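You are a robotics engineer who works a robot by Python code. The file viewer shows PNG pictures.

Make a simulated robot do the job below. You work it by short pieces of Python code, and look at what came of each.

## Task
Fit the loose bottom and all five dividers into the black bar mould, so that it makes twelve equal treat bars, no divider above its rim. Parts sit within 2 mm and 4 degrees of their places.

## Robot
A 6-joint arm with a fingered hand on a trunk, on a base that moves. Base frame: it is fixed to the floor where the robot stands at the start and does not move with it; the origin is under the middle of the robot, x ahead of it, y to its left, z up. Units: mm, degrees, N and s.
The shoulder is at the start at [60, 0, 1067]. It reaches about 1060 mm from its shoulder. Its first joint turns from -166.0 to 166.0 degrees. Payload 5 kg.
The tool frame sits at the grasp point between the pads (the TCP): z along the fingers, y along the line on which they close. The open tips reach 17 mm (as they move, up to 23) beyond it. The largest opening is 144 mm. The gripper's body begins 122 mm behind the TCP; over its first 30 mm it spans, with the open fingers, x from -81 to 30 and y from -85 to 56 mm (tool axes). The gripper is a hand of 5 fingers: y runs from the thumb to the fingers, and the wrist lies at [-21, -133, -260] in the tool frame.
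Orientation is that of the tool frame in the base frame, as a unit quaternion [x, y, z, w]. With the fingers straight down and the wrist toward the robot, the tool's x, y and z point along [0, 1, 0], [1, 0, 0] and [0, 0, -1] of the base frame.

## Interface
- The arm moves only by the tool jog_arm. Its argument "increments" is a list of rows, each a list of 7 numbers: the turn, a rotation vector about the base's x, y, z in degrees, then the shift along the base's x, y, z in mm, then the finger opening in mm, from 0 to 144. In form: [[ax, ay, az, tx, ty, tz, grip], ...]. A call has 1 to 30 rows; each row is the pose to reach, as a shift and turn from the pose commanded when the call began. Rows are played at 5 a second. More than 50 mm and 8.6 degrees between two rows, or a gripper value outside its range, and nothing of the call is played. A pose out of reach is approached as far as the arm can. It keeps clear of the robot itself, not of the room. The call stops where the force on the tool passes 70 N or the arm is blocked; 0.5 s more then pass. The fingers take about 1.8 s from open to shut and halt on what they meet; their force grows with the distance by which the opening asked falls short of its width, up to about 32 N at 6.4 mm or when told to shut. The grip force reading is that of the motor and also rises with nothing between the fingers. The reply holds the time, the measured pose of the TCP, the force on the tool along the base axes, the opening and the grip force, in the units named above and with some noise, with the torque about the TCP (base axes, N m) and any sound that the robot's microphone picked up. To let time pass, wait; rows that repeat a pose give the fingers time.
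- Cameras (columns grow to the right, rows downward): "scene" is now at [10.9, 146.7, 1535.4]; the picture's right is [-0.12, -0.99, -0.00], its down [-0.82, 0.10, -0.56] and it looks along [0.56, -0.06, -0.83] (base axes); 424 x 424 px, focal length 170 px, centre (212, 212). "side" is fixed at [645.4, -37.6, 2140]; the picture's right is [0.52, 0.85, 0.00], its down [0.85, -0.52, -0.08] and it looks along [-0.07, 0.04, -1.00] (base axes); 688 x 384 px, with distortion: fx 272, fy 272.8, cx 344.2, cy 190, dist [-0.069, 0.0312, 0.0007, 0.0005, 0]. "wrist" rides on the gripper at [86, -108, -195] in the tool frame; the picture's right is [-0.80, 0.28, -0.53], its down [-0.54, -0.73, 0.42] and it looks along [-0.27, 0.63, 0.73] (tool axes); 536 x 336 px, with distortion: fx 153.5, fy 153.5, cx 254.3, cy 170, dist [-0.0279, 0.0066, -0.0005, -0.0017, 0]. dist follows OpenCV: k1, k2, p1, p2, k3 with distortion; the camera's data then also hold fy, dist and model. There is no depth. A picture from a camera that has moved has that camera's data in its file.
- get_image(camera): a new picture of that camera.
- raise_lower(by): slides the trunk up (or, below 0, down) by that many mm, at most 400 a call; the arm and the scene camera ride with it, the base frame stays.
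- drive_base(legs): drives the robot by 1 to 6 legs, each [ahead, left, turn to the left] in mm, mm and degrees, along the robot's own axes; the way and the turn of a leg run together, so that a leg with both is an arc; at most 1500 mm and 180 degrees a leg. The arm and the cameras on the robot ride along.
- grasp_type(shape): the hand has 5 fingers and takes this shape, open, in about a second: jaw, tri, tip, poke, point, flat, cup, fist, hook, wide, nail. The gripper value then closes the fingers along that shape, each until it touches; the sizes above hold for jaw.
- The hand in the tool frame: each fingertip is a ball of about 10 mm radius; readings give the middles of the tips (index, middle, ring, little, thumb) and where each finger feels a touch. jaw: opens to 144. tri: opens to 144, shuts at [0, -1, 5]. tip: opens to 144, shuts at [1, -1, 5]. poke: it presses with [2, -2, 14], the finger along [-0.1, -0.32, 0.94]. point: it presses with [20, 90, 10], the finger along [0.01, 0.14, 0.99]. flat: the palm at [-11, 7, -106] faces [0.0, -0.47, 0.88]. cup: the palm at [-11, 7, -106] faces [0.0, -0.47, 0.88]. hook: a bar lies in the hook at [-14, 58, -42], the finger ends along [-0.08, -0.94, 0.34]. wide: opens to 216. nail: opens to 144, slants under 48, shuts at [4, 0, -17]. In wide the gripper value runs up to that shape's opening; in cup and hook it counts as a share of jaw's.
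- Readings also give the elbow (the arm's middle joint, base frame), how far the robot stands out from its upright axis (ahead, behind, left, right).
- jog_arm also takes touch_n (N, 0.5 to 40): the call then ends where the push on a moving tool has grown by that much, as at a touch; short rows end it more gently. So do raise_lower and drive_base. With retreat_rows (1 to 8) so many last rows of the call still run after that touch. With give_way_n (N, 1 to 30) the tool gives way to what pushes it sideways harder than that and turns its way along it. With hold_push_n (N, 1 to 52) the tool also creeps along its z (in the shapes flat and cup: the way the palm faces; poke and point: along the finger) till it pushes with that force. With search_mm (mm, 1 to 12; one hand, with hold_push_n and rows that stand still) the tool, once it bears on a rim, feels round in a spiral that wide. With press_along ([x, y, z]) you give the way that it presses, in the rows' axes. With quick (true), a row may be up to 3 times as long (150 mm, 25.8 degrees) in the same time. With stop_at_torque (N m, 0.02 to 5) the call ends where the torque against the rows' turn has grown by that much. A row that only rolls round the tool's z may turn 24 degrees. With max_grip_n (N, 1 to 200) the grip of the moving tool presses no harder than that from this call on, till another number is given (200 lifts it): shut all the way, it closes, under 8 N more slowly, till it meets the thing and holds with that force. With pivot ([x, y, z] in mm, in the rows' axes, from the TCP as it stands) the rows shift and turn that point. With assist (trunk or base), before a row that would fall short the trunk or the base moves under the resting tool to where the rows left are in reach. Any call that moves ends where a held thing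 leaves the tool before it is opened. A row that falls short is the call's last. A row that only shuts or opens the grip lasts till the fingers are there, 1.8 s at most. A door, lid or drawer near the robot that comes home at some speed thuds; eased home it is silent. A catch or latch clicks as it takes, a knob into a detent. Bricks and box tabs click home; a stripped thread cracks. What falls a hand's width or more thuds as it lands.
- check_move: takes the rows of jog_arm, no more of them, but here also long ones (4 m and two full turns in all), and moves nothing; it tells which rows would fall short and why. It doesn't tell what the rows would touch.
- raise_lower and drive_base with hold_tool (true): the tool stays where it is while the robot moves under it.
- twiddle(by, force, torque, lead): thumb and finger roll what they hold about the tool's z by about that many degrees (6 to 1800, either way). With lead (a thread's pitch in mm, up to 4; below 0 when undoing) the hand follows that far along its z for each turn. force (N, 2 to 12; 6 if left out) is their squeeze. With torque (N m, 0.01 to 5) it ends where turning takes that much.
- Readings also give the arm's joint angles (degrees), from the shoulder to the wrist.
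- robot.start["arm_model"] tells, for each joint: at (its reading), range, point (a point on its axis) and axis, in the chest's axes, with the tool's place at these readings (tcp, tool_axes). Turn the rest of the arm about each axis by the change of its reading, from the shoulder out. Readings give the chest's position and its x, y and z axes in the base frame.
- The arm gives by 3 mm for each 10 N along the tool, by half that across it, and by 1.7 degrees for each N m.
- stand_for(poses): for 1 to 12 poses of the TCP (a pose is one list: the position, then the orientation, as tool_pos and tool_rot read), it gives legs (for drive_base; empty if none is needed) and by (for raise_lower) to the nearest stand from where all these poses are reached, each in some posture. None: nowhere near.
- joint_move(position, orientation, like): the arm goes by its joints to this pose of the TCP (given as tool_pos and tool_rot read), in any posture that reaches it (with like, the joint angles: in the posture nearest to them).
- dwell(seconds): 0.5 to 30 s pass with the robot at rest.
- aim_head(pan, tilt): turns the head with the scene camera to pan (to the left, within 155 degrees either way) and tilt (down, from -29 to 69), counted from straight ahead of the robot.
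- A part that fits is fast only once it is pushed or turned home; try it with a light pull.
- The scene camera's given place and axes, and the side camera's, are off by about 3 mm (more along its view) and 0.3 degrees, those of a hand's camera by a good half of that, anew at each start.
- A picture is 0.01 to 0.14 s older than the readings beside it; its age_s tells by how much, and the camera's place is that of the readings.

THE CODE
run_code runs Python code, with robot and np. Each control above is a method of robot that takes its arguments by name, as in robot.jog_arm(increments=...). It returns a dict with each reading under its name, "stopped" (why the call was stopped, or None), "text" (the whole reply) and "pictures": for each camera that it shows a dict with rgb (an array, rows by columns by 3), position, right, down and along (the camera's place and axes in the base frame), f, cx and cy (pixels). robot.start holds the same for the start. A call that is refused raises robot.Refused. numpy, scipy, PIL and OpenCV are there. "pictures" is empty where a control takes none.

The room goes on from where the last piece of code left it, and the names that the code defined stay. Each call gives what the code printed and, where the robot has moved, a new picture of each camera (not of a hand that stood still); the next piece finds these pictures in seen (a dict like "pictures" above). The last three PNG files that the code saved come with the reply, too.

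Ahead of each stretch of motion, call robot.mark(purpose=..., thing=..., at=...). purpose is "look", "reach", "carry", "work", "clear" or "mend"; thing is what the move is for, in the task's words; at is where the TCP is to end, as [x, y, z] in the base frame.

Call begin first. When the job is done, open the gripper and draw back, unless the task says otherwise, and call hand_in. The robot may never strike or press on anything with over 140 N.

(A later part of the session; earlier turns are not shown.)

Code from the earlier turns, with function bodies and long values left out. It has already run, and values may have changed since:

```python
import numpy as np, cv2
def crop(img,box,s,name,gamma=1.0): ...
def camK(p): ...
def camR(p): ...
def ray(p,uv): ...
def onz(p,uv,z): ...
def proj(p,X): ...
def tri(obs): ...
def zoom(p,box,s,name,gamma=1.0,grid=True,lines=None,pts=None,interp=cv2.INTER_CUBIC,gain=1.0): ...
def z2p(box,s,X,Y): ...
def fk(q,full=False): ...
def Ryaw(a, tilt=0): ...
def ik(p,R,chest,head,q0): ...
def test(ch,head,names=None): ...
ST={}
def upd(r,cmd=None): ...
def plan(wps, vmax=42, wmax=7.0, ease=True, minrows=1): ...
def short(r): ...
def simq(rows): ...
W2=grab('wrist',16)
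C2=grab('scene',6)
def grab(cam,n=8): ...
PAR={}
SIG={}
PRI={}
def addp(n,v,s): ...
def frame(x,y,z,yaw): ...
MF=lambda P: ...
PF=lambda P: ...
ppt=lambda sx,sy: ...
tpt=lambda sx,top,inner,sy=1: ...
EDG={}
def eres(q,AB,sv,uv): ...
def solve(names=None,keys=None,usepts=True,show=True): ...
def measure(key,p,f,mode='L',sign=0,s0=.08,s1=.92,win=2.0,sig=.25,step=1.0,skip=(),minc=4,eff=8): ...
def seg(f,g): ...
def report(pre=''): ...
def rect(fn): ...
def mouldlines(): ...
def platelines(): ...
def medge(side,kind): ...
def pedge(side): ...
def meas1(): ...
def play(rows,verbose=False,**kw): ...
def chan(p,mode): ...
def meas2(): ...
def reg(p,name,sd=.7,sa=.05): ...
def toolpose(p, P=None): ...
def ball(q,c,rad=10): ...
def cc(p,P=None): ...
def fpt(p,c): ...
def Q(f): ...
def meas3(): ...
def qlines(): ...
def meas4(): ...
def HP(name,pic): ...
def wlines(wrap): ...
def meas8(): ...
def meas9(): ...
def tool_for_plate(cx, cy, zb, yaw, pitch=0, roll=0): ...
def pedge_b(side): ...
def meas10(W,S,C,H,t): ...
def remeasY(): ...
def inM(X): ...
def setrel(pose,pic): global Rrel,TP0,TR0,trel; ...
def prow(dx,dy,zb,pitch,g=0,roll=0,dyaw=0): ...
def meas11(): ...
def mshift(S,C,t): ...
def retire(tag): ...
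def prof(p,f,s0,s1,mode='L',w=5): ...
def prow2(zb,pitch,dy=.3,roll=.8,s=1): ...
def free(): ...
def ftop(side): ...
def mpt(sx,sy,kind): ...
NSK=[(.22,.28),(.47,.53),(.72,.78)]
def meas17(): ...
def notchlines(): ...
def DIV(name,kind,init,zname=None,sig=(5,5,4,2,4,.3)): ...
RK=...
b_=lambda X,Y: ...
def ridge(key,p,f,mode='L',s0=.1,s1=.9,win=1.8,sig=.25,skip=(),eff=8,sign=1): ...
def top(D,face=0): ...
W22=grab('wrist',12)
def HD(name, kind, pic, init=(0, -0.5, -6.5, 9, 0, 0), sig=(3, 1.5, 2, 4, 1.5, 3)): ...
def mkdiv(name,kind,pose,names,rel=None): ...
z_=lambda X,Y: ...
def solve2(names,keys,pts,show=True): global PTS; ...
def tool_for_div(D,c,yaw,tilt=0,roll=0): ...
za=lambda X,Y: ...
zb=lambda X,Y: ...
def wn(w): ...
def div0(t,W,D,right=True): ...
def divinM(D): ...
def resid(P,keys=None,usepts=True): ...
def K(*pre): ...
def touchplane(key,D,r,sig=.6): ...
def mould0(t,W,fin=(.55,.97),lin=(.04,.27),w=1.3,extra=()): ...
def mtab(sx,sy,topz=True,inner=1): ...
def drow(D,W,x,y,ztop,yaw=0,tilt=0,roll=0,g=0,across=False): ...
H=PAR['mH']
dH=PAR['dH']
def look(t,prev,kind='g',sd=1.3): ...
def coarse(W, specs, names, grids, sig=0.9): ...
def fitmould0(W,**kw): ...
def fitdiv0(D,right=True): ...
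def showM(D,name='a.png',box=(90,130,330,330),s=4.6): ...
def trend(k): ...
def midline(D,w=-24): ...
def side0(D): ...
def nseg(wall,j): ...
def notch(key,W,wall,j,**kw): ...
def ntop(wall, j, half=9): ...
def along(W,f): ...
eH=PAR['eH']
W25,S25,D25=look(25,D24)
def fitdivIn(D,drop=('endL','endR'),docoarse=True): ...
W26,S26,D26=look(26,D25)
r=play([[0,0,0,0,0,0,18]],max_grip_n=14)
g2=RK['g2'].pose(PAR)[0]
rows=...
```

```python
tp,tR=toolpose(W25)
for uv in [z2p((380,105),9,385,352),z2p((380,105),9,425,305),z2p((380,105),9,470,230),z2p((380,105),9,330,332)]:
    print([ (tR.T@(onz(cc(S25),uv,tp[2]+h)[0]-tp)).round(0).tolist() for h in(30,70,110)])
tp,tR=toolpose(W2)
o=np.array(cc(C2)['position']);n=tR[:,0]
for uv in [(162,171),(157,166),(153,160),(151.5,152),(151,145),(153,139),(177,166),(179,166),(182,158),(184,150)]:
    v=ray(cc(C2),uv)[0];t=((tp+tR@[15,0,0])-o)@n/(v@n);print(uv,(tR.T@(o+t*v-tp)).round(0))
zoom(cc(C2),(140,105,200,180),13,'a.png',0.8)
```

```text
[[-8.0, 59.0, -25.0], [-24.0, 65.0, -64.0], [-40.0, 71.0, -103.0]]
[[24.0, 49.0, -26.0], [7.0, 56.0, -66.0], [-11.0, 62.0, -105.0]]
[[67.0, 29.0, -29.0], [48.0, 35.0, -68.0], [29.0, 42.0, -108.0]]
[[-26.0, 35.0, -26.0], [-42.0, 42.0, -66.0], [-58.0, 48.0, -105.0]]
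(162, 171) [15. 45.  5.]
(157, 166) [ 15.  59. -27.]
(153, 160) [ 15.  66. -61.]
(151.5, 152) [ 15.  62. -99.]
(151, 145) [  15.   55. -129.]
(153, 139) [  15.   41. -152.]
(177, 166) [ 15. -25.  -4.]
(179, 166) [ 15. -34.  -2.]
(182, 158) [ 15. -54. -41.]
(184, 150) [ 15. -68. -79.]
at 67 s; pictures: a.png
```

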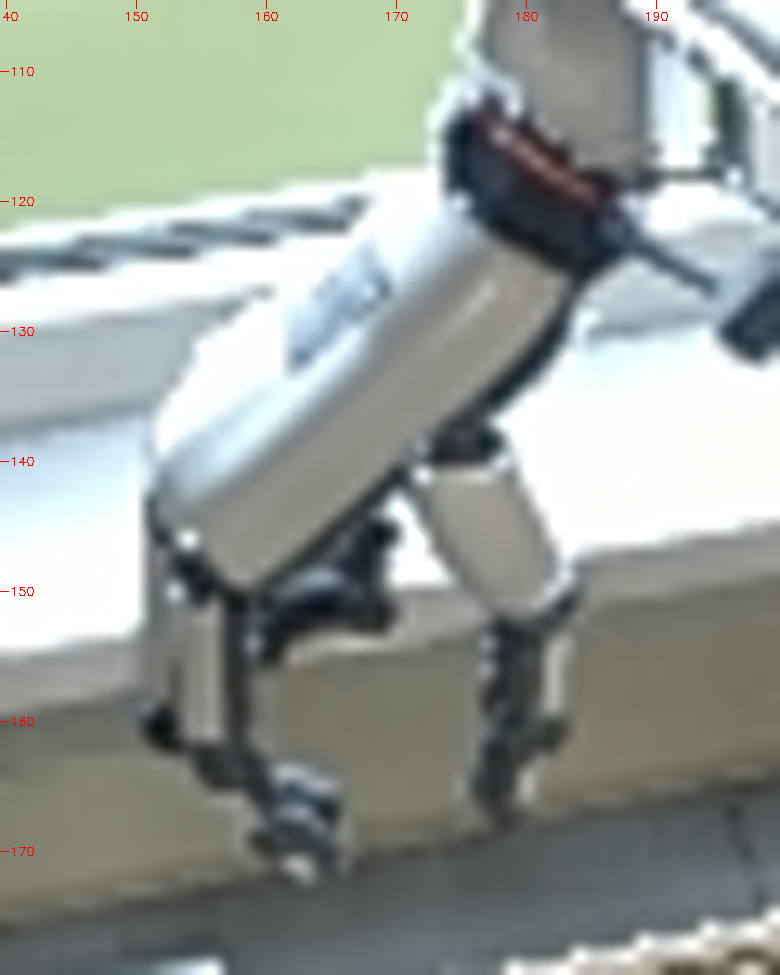

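```python
robot.mark(purpose="reach",thing="second long (green) divider",at=[886,-465,850])
rows=plan([(ST['p']+[0,0,35],None,18),((530,385,1060),Ryaw(1,-5),18),((600,150,1128),Ryaw(-1,-5),18),((700,-190,1122),Ryaw(-4,-6),14),((820,-410,1020),Ryaw(-6.5,-6),14),((g2[0]-16,g2[1],925),Ryaw(-7,-6),14),((g2[0]-1,g2[1],886),Ryaw(-7,-6),14)],vmax=49.5)
c=robot.check_move(increments=rows.round(2).tolist())['text'];print(len(rows),c[:60]);assert 'every row' in c
r=play(rows,verbose=True)
W27=grab('wrist',16);reg(W27,'W27',2);S27=grab('side',6);C27=grab('scene',6)
zoom(cc(W27),(130,130,330,320),5.5,'a.png',0.8,lines=sum([RK[k].lines() for k in('g2','y3','y2')],[]))
zoom(cc(C27),(74,200,156,265),12,'b.png',0.6)
```

```text
28 every row is in reach
fingertips at the last pose, as now be
clock: 74.1
tool_pos: [887.4, -467.6, 883.7]
tool_rot: [0.747, 0.663, 0.034, 0.038]
ft_force: [0.0, 0.4, -0.7]
torque: [0.02, 0.03, 0.05]
finger_gap: 14.6
gripper_force: 0.1
shape: tri
fingertips: [[12.4, 16.8, 6.2], [-12.7, 17.4, 6.2], [-34.5, -10.3, -77.9], [-52.1, -11.7, -88.4], [0.1, -19.5, 4.0]]
joint angles: [31.9, 55.5, 0.0, 54.7, 21.2, 38.9, -55.5]
elbow: [387.3, -259.2, 1234.6]
joints allow a turn about the tool's z of: [10.0, -30.0]
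trunk travel left (down, up): [-476.0, 114.0]
robot x, y, heading: [59.9, -92.4, 0.2]
stands out: [895.0, 319.0, 319.0, 466.0]
chest position: [62.4, -95.5, 1065.8]
chest axes: [[1.0, 0.0031, -0.0017], [-0.0031, 1.0, 0.0007], [0.0017, -0.0007, 1.0]]
head pan, tilt: [-6.6, 55.8]
at 74 s; pictures: scene, wrist, side, a.png, b.png
```

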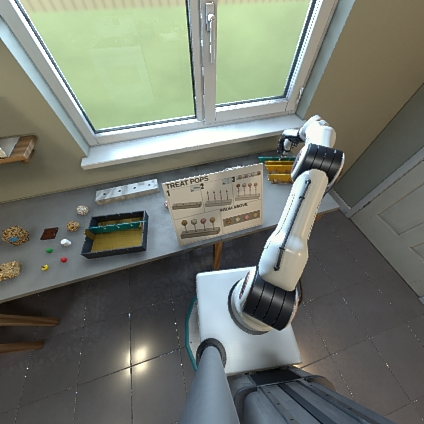

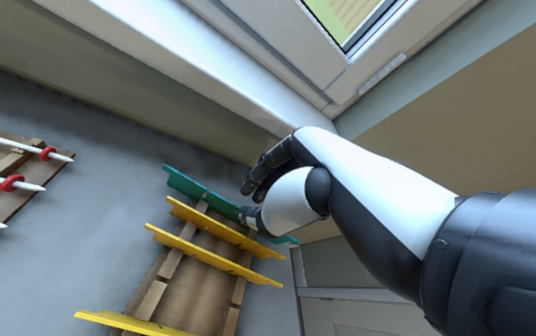

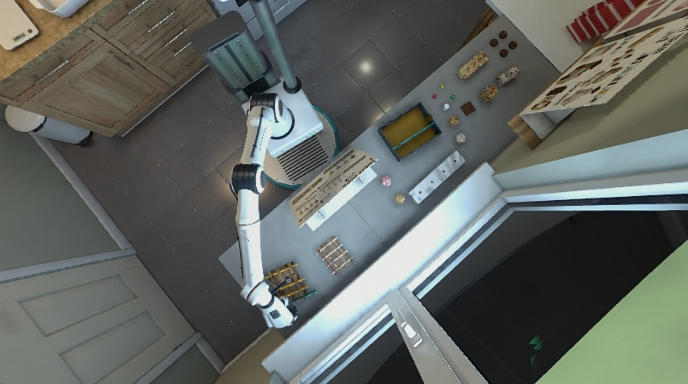

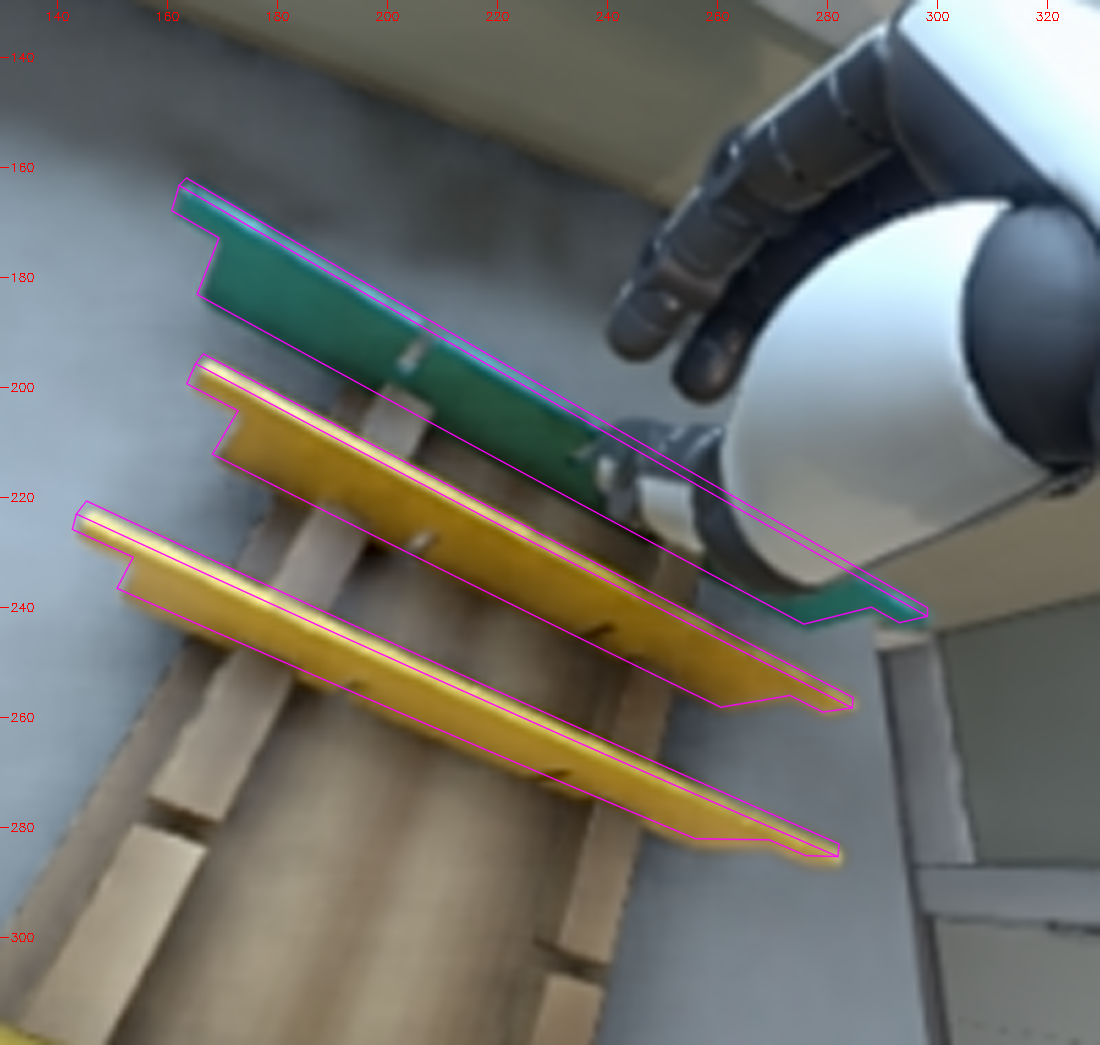

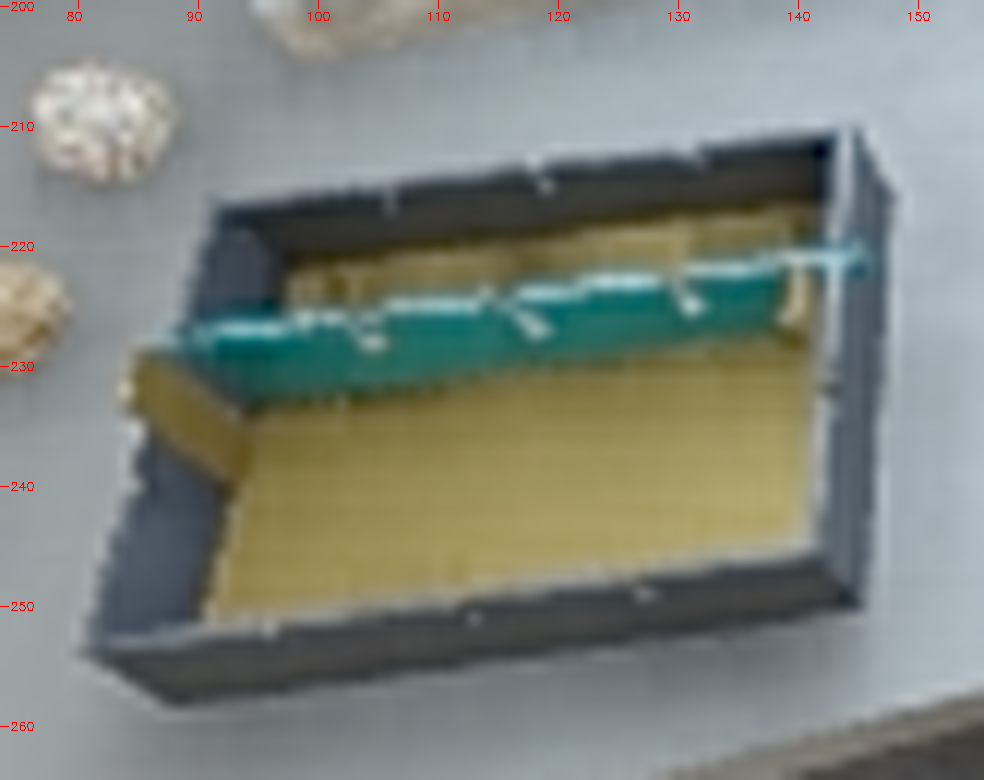

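```python
def fitrack(W,ks,target):
    w=W['id'];SIG[w+'_dz']=.7
    for k in ks:
        for a in('x','y','yaw'): PRI[f'r{k}_{a}']=PAR[f'r{k}_{a}'];SIG[f'r{k}_{a}']=1.0 if a!='yaw' else .4
    nm=wn(w)+[f'r{k}_{a}' for k in ks for a in('x','y','yaw','tilt')]
    for it in range(3):
        for k in ks:
            D=RK[k];g=k[0]=='g';hid=k==target
            ridge(f'{w}r{k}',W,top(D),'L',s0=.03,s1=.42 if hid else .8,skip=[(.24,.31)] if g else (),win=2.5)
            measure(f'{w}e{k}',W,seg(D(1,'inner'),D(1,'bot')),'R' if g else 'B',s0=.25,s1=.75,eff=3,win=2)
            measure(f'{w}f{k}',W,seg(D(-1,'inner'),D(-1,'bot')),'R' if g else 'B',s0=.15,s1=.7,eff=3,win=2)
            measure(f'{w}a{k}',W,seg(D(1,'tipb'),D(1,'inner')),'R' if g else 'B',s0=.2,s1=.8,eff=3,win=2)
            measure(f'{w}c{k}',W,seg(D(-1,'tipb'),D(-1,'inner')),'R' if g else 'B',s0=.2,s1=.8,eff=2,win=2,step=.7)
        solve2(nm,K(w),[],show=it==2)
    report(w)
    tp,tR=toolpose(W);o,R=RK[target].pose(PAR)
    print('tool',tp.round(1),'divider',o.round(1),'yaw diff',round(PAR[f'r{target}_yaw']-np.degrees(np.arctan2(tR[1,1],tR[0,1])),2))
    return tp,tR,o,R
tp,tR,o,R=fitrack(W27,['g2','y3','y2'],'g2')
def griprow(tp,tR,o,R,u=0,depth=8.0,yoff=-1.2):
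    # TCP so that the divider's top edge is `depth` above it and its plane at tool y=yoff at the pads
    c=o+R@[0,u,-depth-4]; p=c-tR@[0,yoff,4]; return p-tp
d=griprow(tp,tR,o,R);print(d)
```

```text
rms 0.52 W27_dx=0.99±0.65 W27_dy=1.07±0.62 W27_dz=-0.03±0.55 W27_ax=-0.01±0.05 W27_ay=-0.00±0.05 W27_az=0.00±0.05 rg2_x=885.14±0.60 rg2_y=-464.48±0.60 rg2_yaw=-7.22±0.12 rg2_tilt=0.54±0.77 ry3_x=847.43±0.59 ry3_y=-460.66±0.60 ry3_yaw=-7.17±0.10 ry3_tilt=1.84±0.68 ry2_x=809.37±0.59 ry2_y=-455.38±0.60 ry2_yaw=-6.77±0.08 ry2_tilt=-0.78±0.59
W27rg2:n58 m+0.06 s0.09 | W27eg2:n5 m+0.00 s0.07 | W27fg2:n7 m-0.16 s0.07 | W27ag2:n5 m-0.15 s0.08 | W27cg2:n5 m+1.20 s0.74 | W27ry3:n107 m-0.00 s0.21 | W27ey3:n4 m-0.17 s0.16 | W27fy3:n7 m+0.38 s0.21 | W27ay3:n6 m+0.08 s0.05 | W27cy3:n5 m-0.89 s0.13 | W27ry2:n121 m-0.01 s0.23 | W27ey2:n3 m-0.02 s0.08 | W27fy2:n2 m-0.21 s0.01 | W27ay2:n7 m-0.08 s0.08 | W27cy2:n5 m+0.00 s0.04 | 
tool [ 887.5 -466.   883.1] divider [ 885.1 -464.5  857.8] yaw diff -0.35
[ -1.73699688   1.46062051 -33.25592604]
at 74 s; pictures: none, as the robot has not moved
```

```python
def pick(d,g,dyaw=0):
    r=play([[0,0,dyaw,d[0],d[1],d[2]*s,g] for s in(.25,.5,.75,.92,1)],touch_n=3)
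    print(r['text'].split('fingertips')[1].split('joint')[0])
    return r
r=pick(d,14,-.3)
if not r['stopped']:
    robot.mark(purpose="carry",thing="second long (green) divider",at=[448,441,850])
    r=play([[0,0,0,0,0,0,0]],max_grip_n=14);print(r['text'].split('fingertips')[1].split('joint')[0])
    if r['gripper_force']>8:
        r=play([[0,0,0,0,0,2,0],[0,0,0,0,0,8,0],[0,0,0,0,0,18,0],[0,0,0,-1,0,32,0],[0,0,0,-3,0,48,0],[0,0,0,-6,1,62,0],[0,0,0,-10,1,70,0]]);print(r['text'].split('fingertips')[1].split('joint')[0])
W28=grab('wrist',12);reg(W28,'W28',1.3)
D28=HD('d28','g',W28,(0,-1.8,-8,6,0,0),sig=(3,1,1.5,3,2,4));D28.pic=W28;D28.r=r
zoom(cc(W28),(150,110,330,290),6,'a.png',0.8,lines=D28.lines())
```

```text
t 75.9 stop: None | pos [884.8, -464.4, 851.8] yaw -7.39 z [ 0.104  -0.0124 -0.9945] | F [0.6, -0.1, -0.7] T [-0.02, -0.03, 0.01] | gap 14.6 gf 0.1
: [[12.4, 16.8, 6.2], [-12.7, 17.4, 6.2], [-34.5, -10.3, -77.9], [-52.1, -11.7, -88.4], [0.1, -19.5, 4.0]]

t 77.0 stop: None | pos [884.4, -463.0, 851.6] yaw -7.39 z [ 0.104  -0.0124 -0.9945] | F [0.7, 0.0, 0.0] T [-0.02, 0.01, 0.04] | gap 0.0 gf 14.3
    touch: [[12.7, -0.8, 5.4], [-11.9, 0.5, 4.3], -, -, [-0.3, -2.1, 4.0]]
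: [[11.9, 7.9, 4.7], [-11.4, 8.3, 6.0], [-34.1, -10.0, -81.9], [-52.0, -10.7, -89.9], [0.6, -11.5, 4.5]]
touch: [[12.7, -0.8, 5.4], [-11.9, 0.5, 4.3], -, -, [-0.3, -2.1, 4.0]]

t 78.8 stop: None | pos [872.4, -464.6, 923.3] yaw -7.55 z [ 0.1037 -0.0153 -0.9945] | F [-0.5, 0.0, -0.2] T [0.0, -0.01, -0.01] | gap 0.0 gf 13.5
    touch: [[13.3, 0.2, 4.5], [-13.3, 0.1, 4.8], -, -, [-0.3, -2.5, 3.9]]
: [[13.7, 7.3, 6.5], [-11.4, 8.3, 6.0], [-36.3, -5.6, -93.8], [-52.2, -7.0, -100.8], [0.6, -11.5, 4.5]]
touch: [[13.3, 0.2, 4.5], [-13.3, 0.1, 4.8], -, -, [-0.3, -2.5, 3.9]]
at 79 s; pictures: scene, wrist, side, a.png
```

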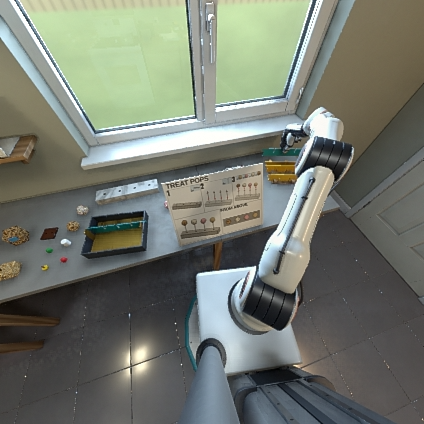

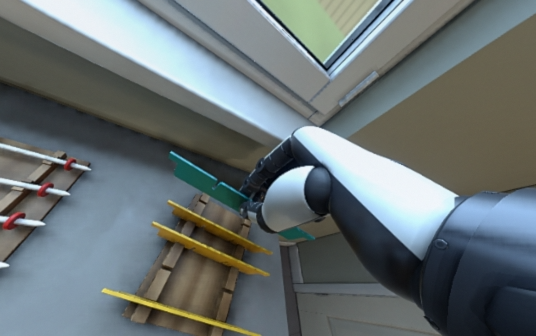

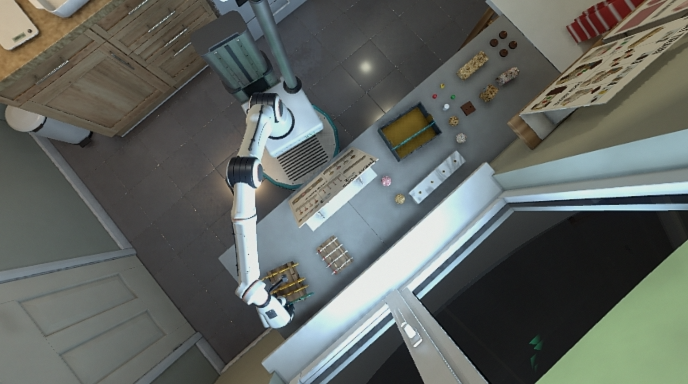

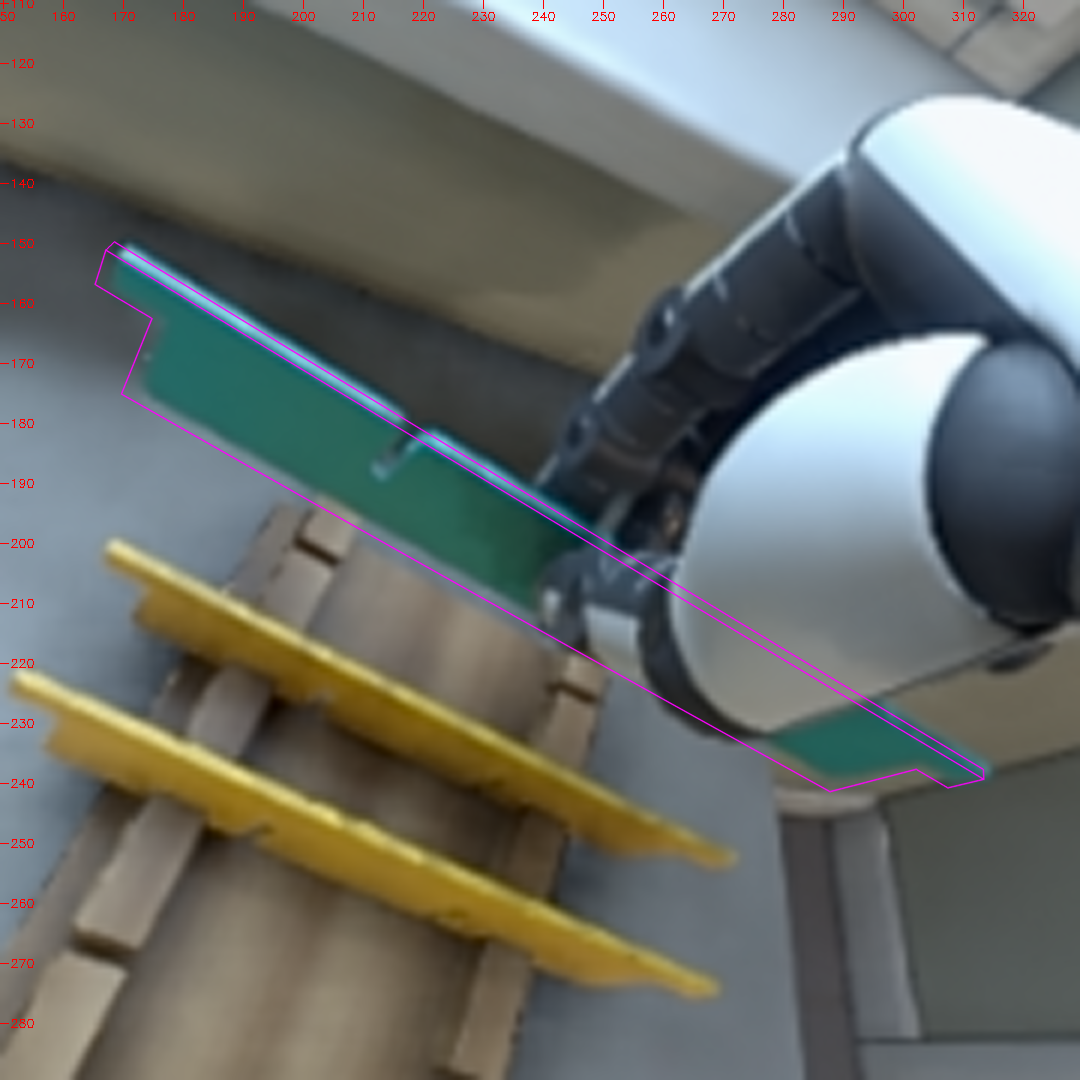

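```python
PAR['d28x']=-2;PAR['d28a']=4.5;PAR['d28y']=-.8;PRI['d28y']=-.8
fitdiv0(D28)
pe,Re=tool_for_div(D28,MF(PAR)([-30,0,PAR['tz']+dH+8]),PAR['myaw']);print(pe,np.degrees(np.arctan2(Re[1,1],Re[0,1])),Re[:,2])
rows=plan([((815,-400,1040),Ryaw(-6,-5),0),((700,-190,1148),Ryaw(-4,-5),0),((595,140,1152),Ryaw(-1,-5),0),((495,360,1100),Ryaw(1,-5),0),(pe+[4,-8,60],Re,0),(pe,Re,0)],vmax=47)
c=robot.check_move(increments=rows.round(2).tolist())['text'];print(len(rows),c[:200]);assert 'every row' in c
print(simq(rows)[-1])
r=play(rows,verbose=True)
W29,S29,D29=look(29,D28)
fitmould0(W29);fitdiv0(D29);side0(D29);solve2(D29.names,K('W29d'),[]);report('W29dS');divinM(D29)
showM(D29)
```

```text
rms 0.77 d28x=-2.04±0.52 d28y=-0.07±0.42 d28z=-7.74±0.75 d28a=3.85±0.28 d28b=-0.33±0.45 d28c=0.19±0.28
score 0.79 W28dtop:n63 m-0.10 s0.08 | W28dtopR:n8 m+0.02 s0.63 | W28dbot:n60 m-0.02 s0.08 | W28dendL:n7 m+0.02 s0.25 | W28dearL:n6 m+0.50 s0.24 | W28dtipL:n2 m+0.12 s1.04 | W28dendR:n8 m+0.10 s0.07 | W28dearR:n5 m+0.03 s0.47 | W28dtipR:n2 m-0.71 s0.17 | 
top mid [ 355.6 -921.7  130.6] | L inner,bot [ 375.8 -804.4  116.8] [ 377.  -804.9   81.1] | R inner,bot [  336.4 -1039.3   118.4] [  337.6 -1039.8    82.7] | yaw -9.51 tilt -2.10 roll -0.38
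[448.21439342 442.61219469 933.4729914 ] 2.039113049879632 [ 0.06696798  0.00820743 -0.99772137]
28 every row is in reach
fingertips at the last pose, as now bent (base frame): [[457.0, 457.0, 927.0], [459.0, 432.0, 927.0], [440.0, 407.0, 1024.0], [439.0, 390.0, 1031.0], [438.0, 444.0, 927.0]]
([448.0, 443.0, 933.0], [-71.0, 23.0, 0.0, 100.0, -67.0, 61.0, 83.0], np.float64(0.0))
clock: 85.5
tool_pos: [448.4, 442.9, 930.3]
tool_rot: [0.694, 0.719, 0.024, 0.021]
ft_force: [-0.2, 0.5, -0.2]
torque: [-0.03, -0.03, -0.04]
finger_gap: 0.0
gripper_force: 13.8
shape: tri
fingertips: [[13.7, 7.3, 6.5], [-12.4, 7.4, 5.6], [-36.3, -5.6, -93.8], [-52.2, -7.0, -100.8], [0.8, -11.6, 3.8]]
touch: [[13.0, 0.0, 4.7], [-11.0, -0.1, 4.8], -, -, [-0.6, -2.7, 3.7]]
joint angles: [-70.2, 22.9, 0.0, 100.6, -66.7, 60.1, 83.4]
elbow: [179.2, 68.1, 1376.0]
joints allow a turn about the tool's z of: [110.0, -40.0]
trunk travel left (down, up): [-476.0, 114.0]
robot x, y, heading: [59.9, -92.4, 0.2]
stands out: [455.0, 319.0, 634.0, 319.0]
chest position: [60.5, -92.7, 1066.2]
chest axes: [[1.0, 0.0031, -0.0003], [-0.0031, 1.0, -0.0019], [0.0003, 0.0019, 1.0]]
head pan, tilt: [-6.6, 55.8]
  few W29mNtop
  few W29mRin
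rms 0.71 W29_dx=-2.34±0.52 W29_dy=-2.12±0.51 W29_dz=0.05±0.40 W29_ax=-0.25±0.11 W29_ay=-0.01±0.09 W29_az=0.00±0.06
score 0.73 W29mNin:n80 m-0.60 s0.38 | W29mFin:n38 m+0.09 s0.11 | W29mLin:n28 m-0.05 s0.08 | W29mLin2:n5 m+0.22 s0.05 | W29mNtop:n27 m+0.53 s0.05 | W29mRin:n11 m-0.02 s0.15 | 
rms 0.55 d29x=-1.68±0.49 d29y=0.25±0.39 d29z=-8.41±0.69 d29a=4.99±0.28 d29b=-0.80±0.43 d29c=-0.03±0.28
score 0.83 W29dtop:n62 m-0.09 s0.28 | W29dtopR:n8 m+0.45 s0.07 | W29dbot:n60 m+0.01 s0.15 | W29dendL:n7 m-0.10 s0.12 | W29dearL:n6 m+0.19 s0.06 | W29dtipL:n4 m+0.36 s0.12 | W29dendR:n8 m-0.02 s0.12 | W29dearR:n5 m+0.52 s0.17 | W29dtipR:n4 m+0.07 s0.05 | 
top mid [-31.3  -0.4 138.6] | L inner,bot [-31.5 118.6 124.6] [-32.2 118.3  88.9] | R inner,bot [ -31.7 -119.6  126.6] [ -32.4 -119.9   90.9] | yaw -0.07 tilt 1.16 roll -0.49
rms 0.57 d29x=-1.87±0.45 d29y=0.36±0.36 d29z=-8.15±0.63 d29a=4.99±0.28 d29b=-0.63±0.40 d29c=0.07±0.25
W29dS:n13 m+0.12 s0.07 | 
top mid [-31.2  -0.5 138.4] | L inner,bot [-31.5 118.5 124.7] [-32.2 118.3  89. ] | R inner,bot [ -31.4 -119.7  126. ] [ -32.1 -119.9   90.3] | yaw 0.02 tilt 1.15 roll -0.31
at 86 s; pictures: scene, wrist, side, a.png
```

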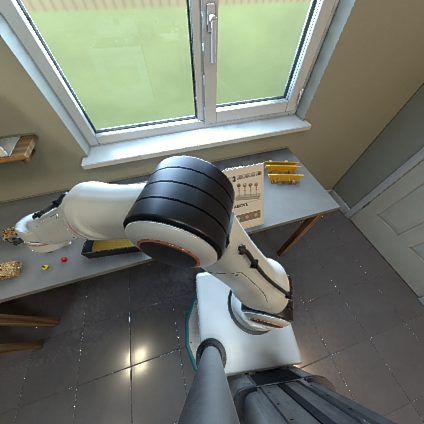

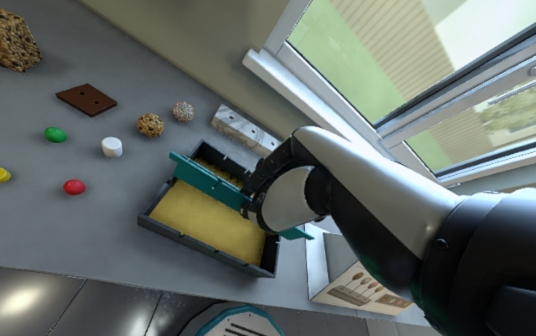

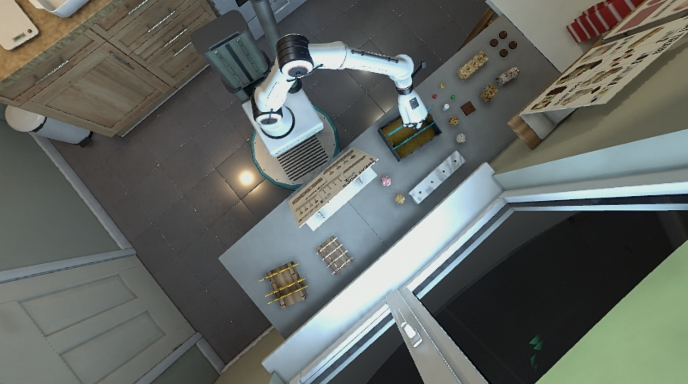

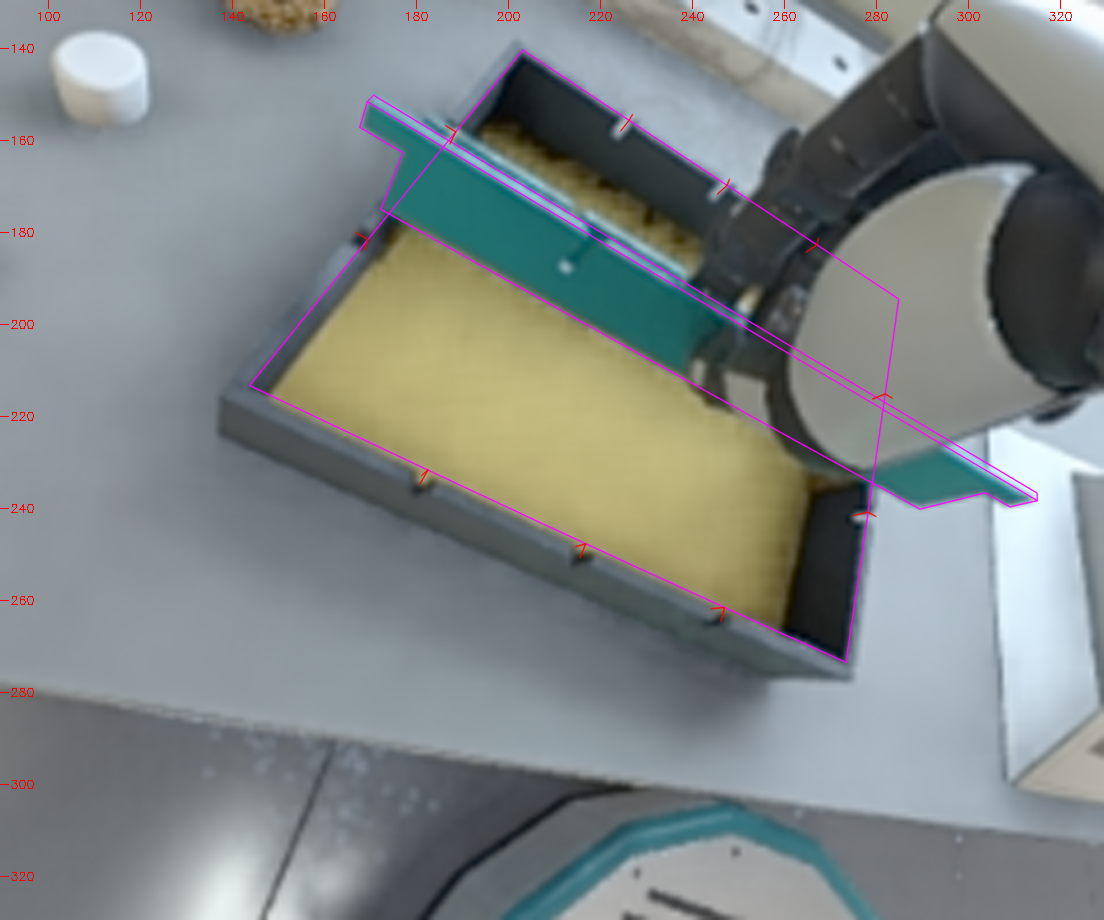

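```python
def mould0(t,W,fin=(.55,.97),lin=(.04,.27),w=1.3,extra=()):
    cx=inM(cc(W)['position'])[0]
    for k in K(t): EDG.pop(k,None)
    if cx<-105:
        measure(t+'Nin',W,medge('N','in'),'R',sign=1,skip=NSK,s0=.15,s1=.9,win=w,sig=.3,eff=10)
        measure(t+'Nfoot',W,medge('N','foot'),sign=-1,s0=.3,s1=.95,win=w,minc=1.5,sig=.3,eff=8)
    else:
        measure(t+'Nin',W,medge('N','in'),'B',sign=-1,skip=NSK,s0=.12,s1=.9,win=w,sig=.3,eff=12)
    measure(t+'Ntop',W,medge('N','top'),sign=1,s0=.1,s1=.95,skip=NSK,win=w,minc=1.2,sig=.3,eff=10)
    measure(t+'Rin',W,medge('R','in'),sign=1,s0=.03,s1=.26,win=w,sig=.2)
    measure(t+'Fin',W,medge('F','in'),sign=1,s0=fin[0],s1=fin[1],skip=NSK,win=w,sig=.2)
    measure(t+'Lin',W,medge('L','in'),sign=-1,s0=lin[0],s1=lin[1],win=w,minc=2,sig=.25)
    measure(t+'Lin2',W,medge('L','in'),sign=-1,s0=.75,s1=.97,win=w,minc=2,sig=.25,eff=4)
    notch(t+'nF+',W,'F',1)
def fitmould0(W,**kw):
    w=W['id'];g=np.arange(-6,6.1,1.5);cx=inM(cc(W)['position'])[0]
    sp=[(medge('N','in'),'R',1,.15,.9) if cx<-105 else (medge('N','in'),'B',-1,.15,.9),(medge('R','in'),'L',1,.03,.28),(medge('F','in'),'L',1,.55,.97),(medge('L','in'),'L',-1,.04,.27)]
    sc=coarse(W,sp,[w+'_dx',w+'_dy'],[g,g])
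    for a in 'xy': SIG[w+'_d'+a]=3
    for a in 'xyz': SIG[w+'_a'+a]=.1
    for i in range(3): mould0(w+'m',W,**kw);solve2(wn(w),K(w+'m'),[],show=i==2)
    print('score',round(sc,2),end=' ');report(w+'m')
fitmould0(W29);solve2(D29.names,K('W29d'),[]);report('W29dS');divinM(D29)
```

```text
few W29mRin
  few W29mRin
  few W29mRin
rms 0.22 W29_dx=-0.35±0.37 W29_dy=-1.44±0.51 W29_dz=-0.30±0.48 W29_ax=-0.02±0.08 W29_ay=-0.04±0.09 W29_az=-0.01±0.07
score 0.83 W29mNin:n76 m+0.01 s0.25 | W29mNfoot:n90 m+0.10 s0.13 | W29mNtop:n102 m-0.10 s0.11 | W29mFin:n38 m+0.00 s0.11 | W29mLin:n28 m-0.11 s0.11 | W29mLin2:n14 m+0.08 s0.07 | W29mnF+:n3 m-0.10 s0.05 | 
rms 0.54 d29x=-1.77±0.45 d29y=0.10±0.36 d29z=-8.69±0.63 d29a=4.94±0.28 d29b=-0.73±0.39 d29c=0.02±0.25
W29dS:n13 m-0.01 s0.08 | 
top mid [-30.2  -0.4 138.3] | L inner,bot [-30.2 118.6 124.3] [-31.  118.3  88.6] | R inner,bot [ -30.8 -119.6  126.3] [ -31.6 -119.9   90.6] | yaw -0.17 tilt 1.28 roll -0.49
at 86 s; pictures: none, as the robot has not moved
```

```python
rows=np.array([drow(D29,W29,-30,-.2,z) for z in(132,120,108,100,88,H+eH+4)]);print(rows.round(2)[[0,-1]])
r=play(rows,touch_n=3)
W30,S30,D30=look(30,D29)
fitmould0(W30);fitdivIn(D30)
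showM(D30)
```

```text
[[  0.54  -1.26   0.16   0.4    0.27  -6.3    0.  ]
 [  0.54  -1.26   0.16   0.4    0.27 -64.4    0.  ]]
t 88.8 stop: stopped in row 6: the force on the tool changed by as much as was asked; the commanded pose now lies on the row's line, as far along as the tool got | pos [451.3, 443.4, 873.2] yaw 2.15 z [ 0.0858  0.0172 -0.9962] | F [0.9, -1.8, -0.6] T [0.09, 0.05, 0.01] | gap 0.0 gf 14.4
    touch: [[11.6, 0.0, 5.5], [-12.3, -0.3, 4.9], -, -, [0.3, -3.6, 4.4]]
  few W30mFin
rms 0.66 W30_dx=7.38±0.36 W30_dy=1.79±0.44 W30_dz=-1.83±0.37 W30_ax=0.63±0.08 W30_ay=0.08±0.10 W30_az=0.41±0.06
score 0.85 W30mNin:n84 m+0.09 s0.12 | W30mNfoot:n79 m-0.01 s0.39 | W30mNtop:n2 m-0.37 s0.73 | W30mRin:n13 m+0.05 s0.24 | W30mFin:n44 m-0.12 s0.10 | W30mLin:n34 m-0.06 s0.10 | W30mLin2:n15 m-0.12 s0.13 | W30mnF+:n3 m-0.28 s0.00 | 
  few W30dendL
  few W30dearL
  few W30dendL
  few W30dendL
  few W30dtipR
rms 0.55 d30x=-1.41±0.58 d30y=-0.78±0.44 d30z=-10.34±0.74 d30a=5.73±0.32 d30b=-1.08±0.47 d30c=-2.12±0.33
W30dtop:n63 m+0.01 s0.15 | W30dtopR:n7 m-0.21 s0.33 | W30dbot:n60 m+0.01 s0.14 | W30dtipL:n4 m-0.00 s0.16 | W30dearR:n3 m-0.75 s0.55 | W30dearL:n6 m-0.00 s0.09 | W30dS:n12 m-0.05 s0.15 | 
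top mid [-25.    0.3  80.6] | L inner,bot [-21.2 119.2  65.8] [-22.  118.7  30.2] | R inner,bot [ -29.4 -118.8   69.2] [ -30.3 -119.3   33.5] | yaw -2.01 tilt 1.37 roll -0.80
at 89 s; pictures: scene, wrist, side, a.png
```

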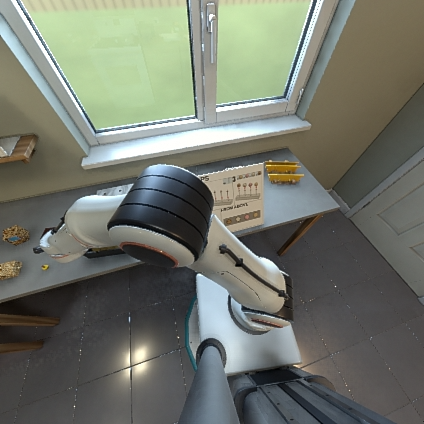

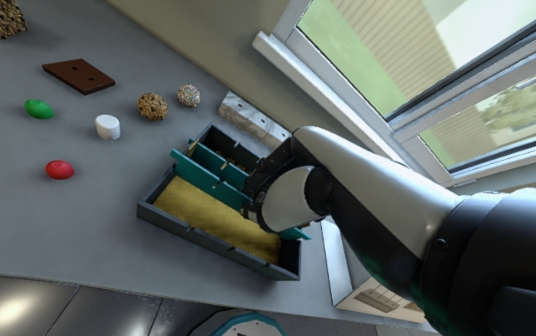

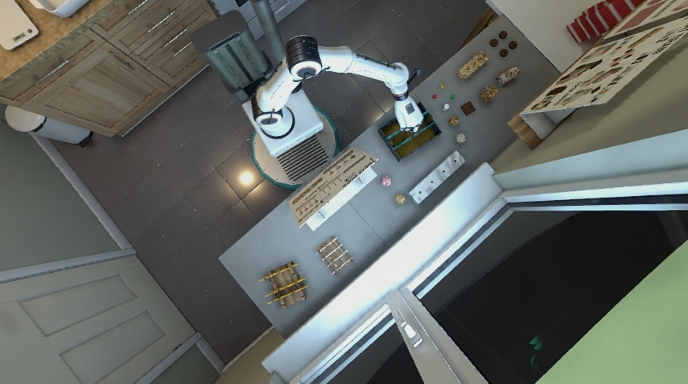

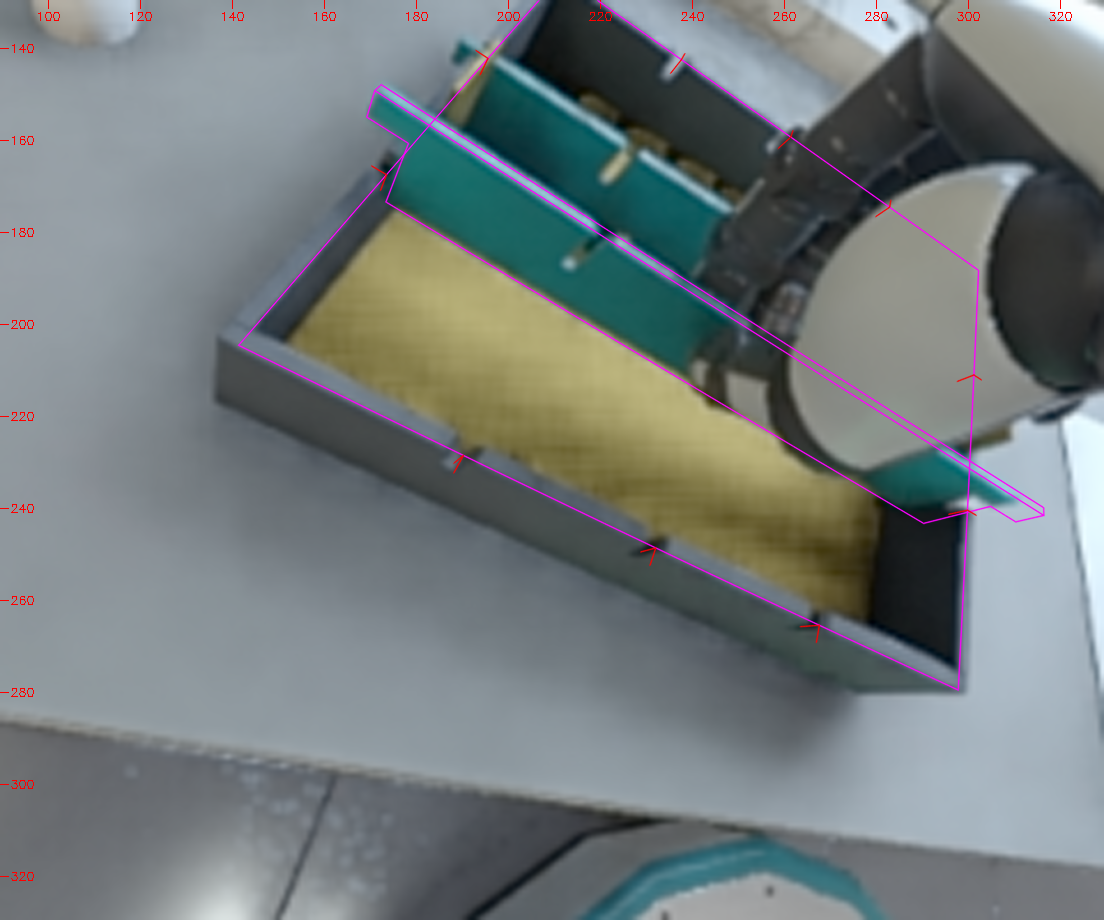

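```python
def fitmould0(W,rng=4.5,**kw):
    w=W['id'];g=np.arange(-rng,rng+.1,1.5);cx=inM(cc(W)['position'])[0]
    sp=[(medge('N','in'),'Y',1,.15,.9),(medge('R','in'),'L',1,.03,.28),(medge('F','in'),'L',1,.55,.97),(medge('L','in'),'L',-1,.04,.27),(medge('N','top'),'L',1,.15,.9)]
    if cx<-105: sp.append((medge('N','foot'),'L',-1,.2,.9))
    else: sp[0]=(medge('N','in'),'B',-1,.15,.9)
    sc=coarse(W,sp,[w+'_dx',w+'_dy'],[g,g]);print('coarse',PAR[w+'_dx'],PAR[w+'_dy'])
    for a in 'xy': SIG[w+'_d'+a]=3
    for a in 'xyz': SIG[w+'_a'+a]=.1
    for i in range(3): mould0(w+'m',W,**kw);solve2(wn(w),K(w+'m'),[],show=i==2)
    print('score',round(sc,2),end=' ');report(w+'m')
for n in wn('W30'): PAR[n]=0
fitmould0(W30)
for k in 'xyzabc': PAR['d30'+k]=PAR['d29'+k]
zoom(cc(W30),(130,130,330,290),5.5,'a.png',0.6,lines=D30.lines()+mouldlines()[1:2]+notchlines())
zoom(cc(W30),(160,135,220,185),16,'b.png',0.6,interp=cv2.INTER_LANCZOS4)
zoom(cc(W30),(270,215,330,265),16,'c.png',0.6,interp=cv2.INTER_LANCZOS4)
```

```text
coarse -0.09861373901367188 -0.25754356384277344
rms 0.31 W30_dx=0.21±0.26 W30_dy=-0.40±0.39 W30_dz=-1.02±0.31 W30_ax=-0.06±0.06 W30_ay=0.01±0.09 W30_az=-0.06±0.05
score 0.8 W30mNin:n66 m+0.23 s0.38 | W30mNfoot:n106 m-0.04 s0.09 | W30mNtop:n123 m-0.18 s0.09 | W30mRin:n13 m-0.05 s0.19 | W30mFin:n43 m+0.04 s0.07 | W30mLin:n32 m+0.01 s0.06 | W30mLin2:n14 m+0.09 s0.12 | W30mnF+:n3 m+0.00 s0.00 |
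at 89 s; pictures: a.png, b.png, c.png
```

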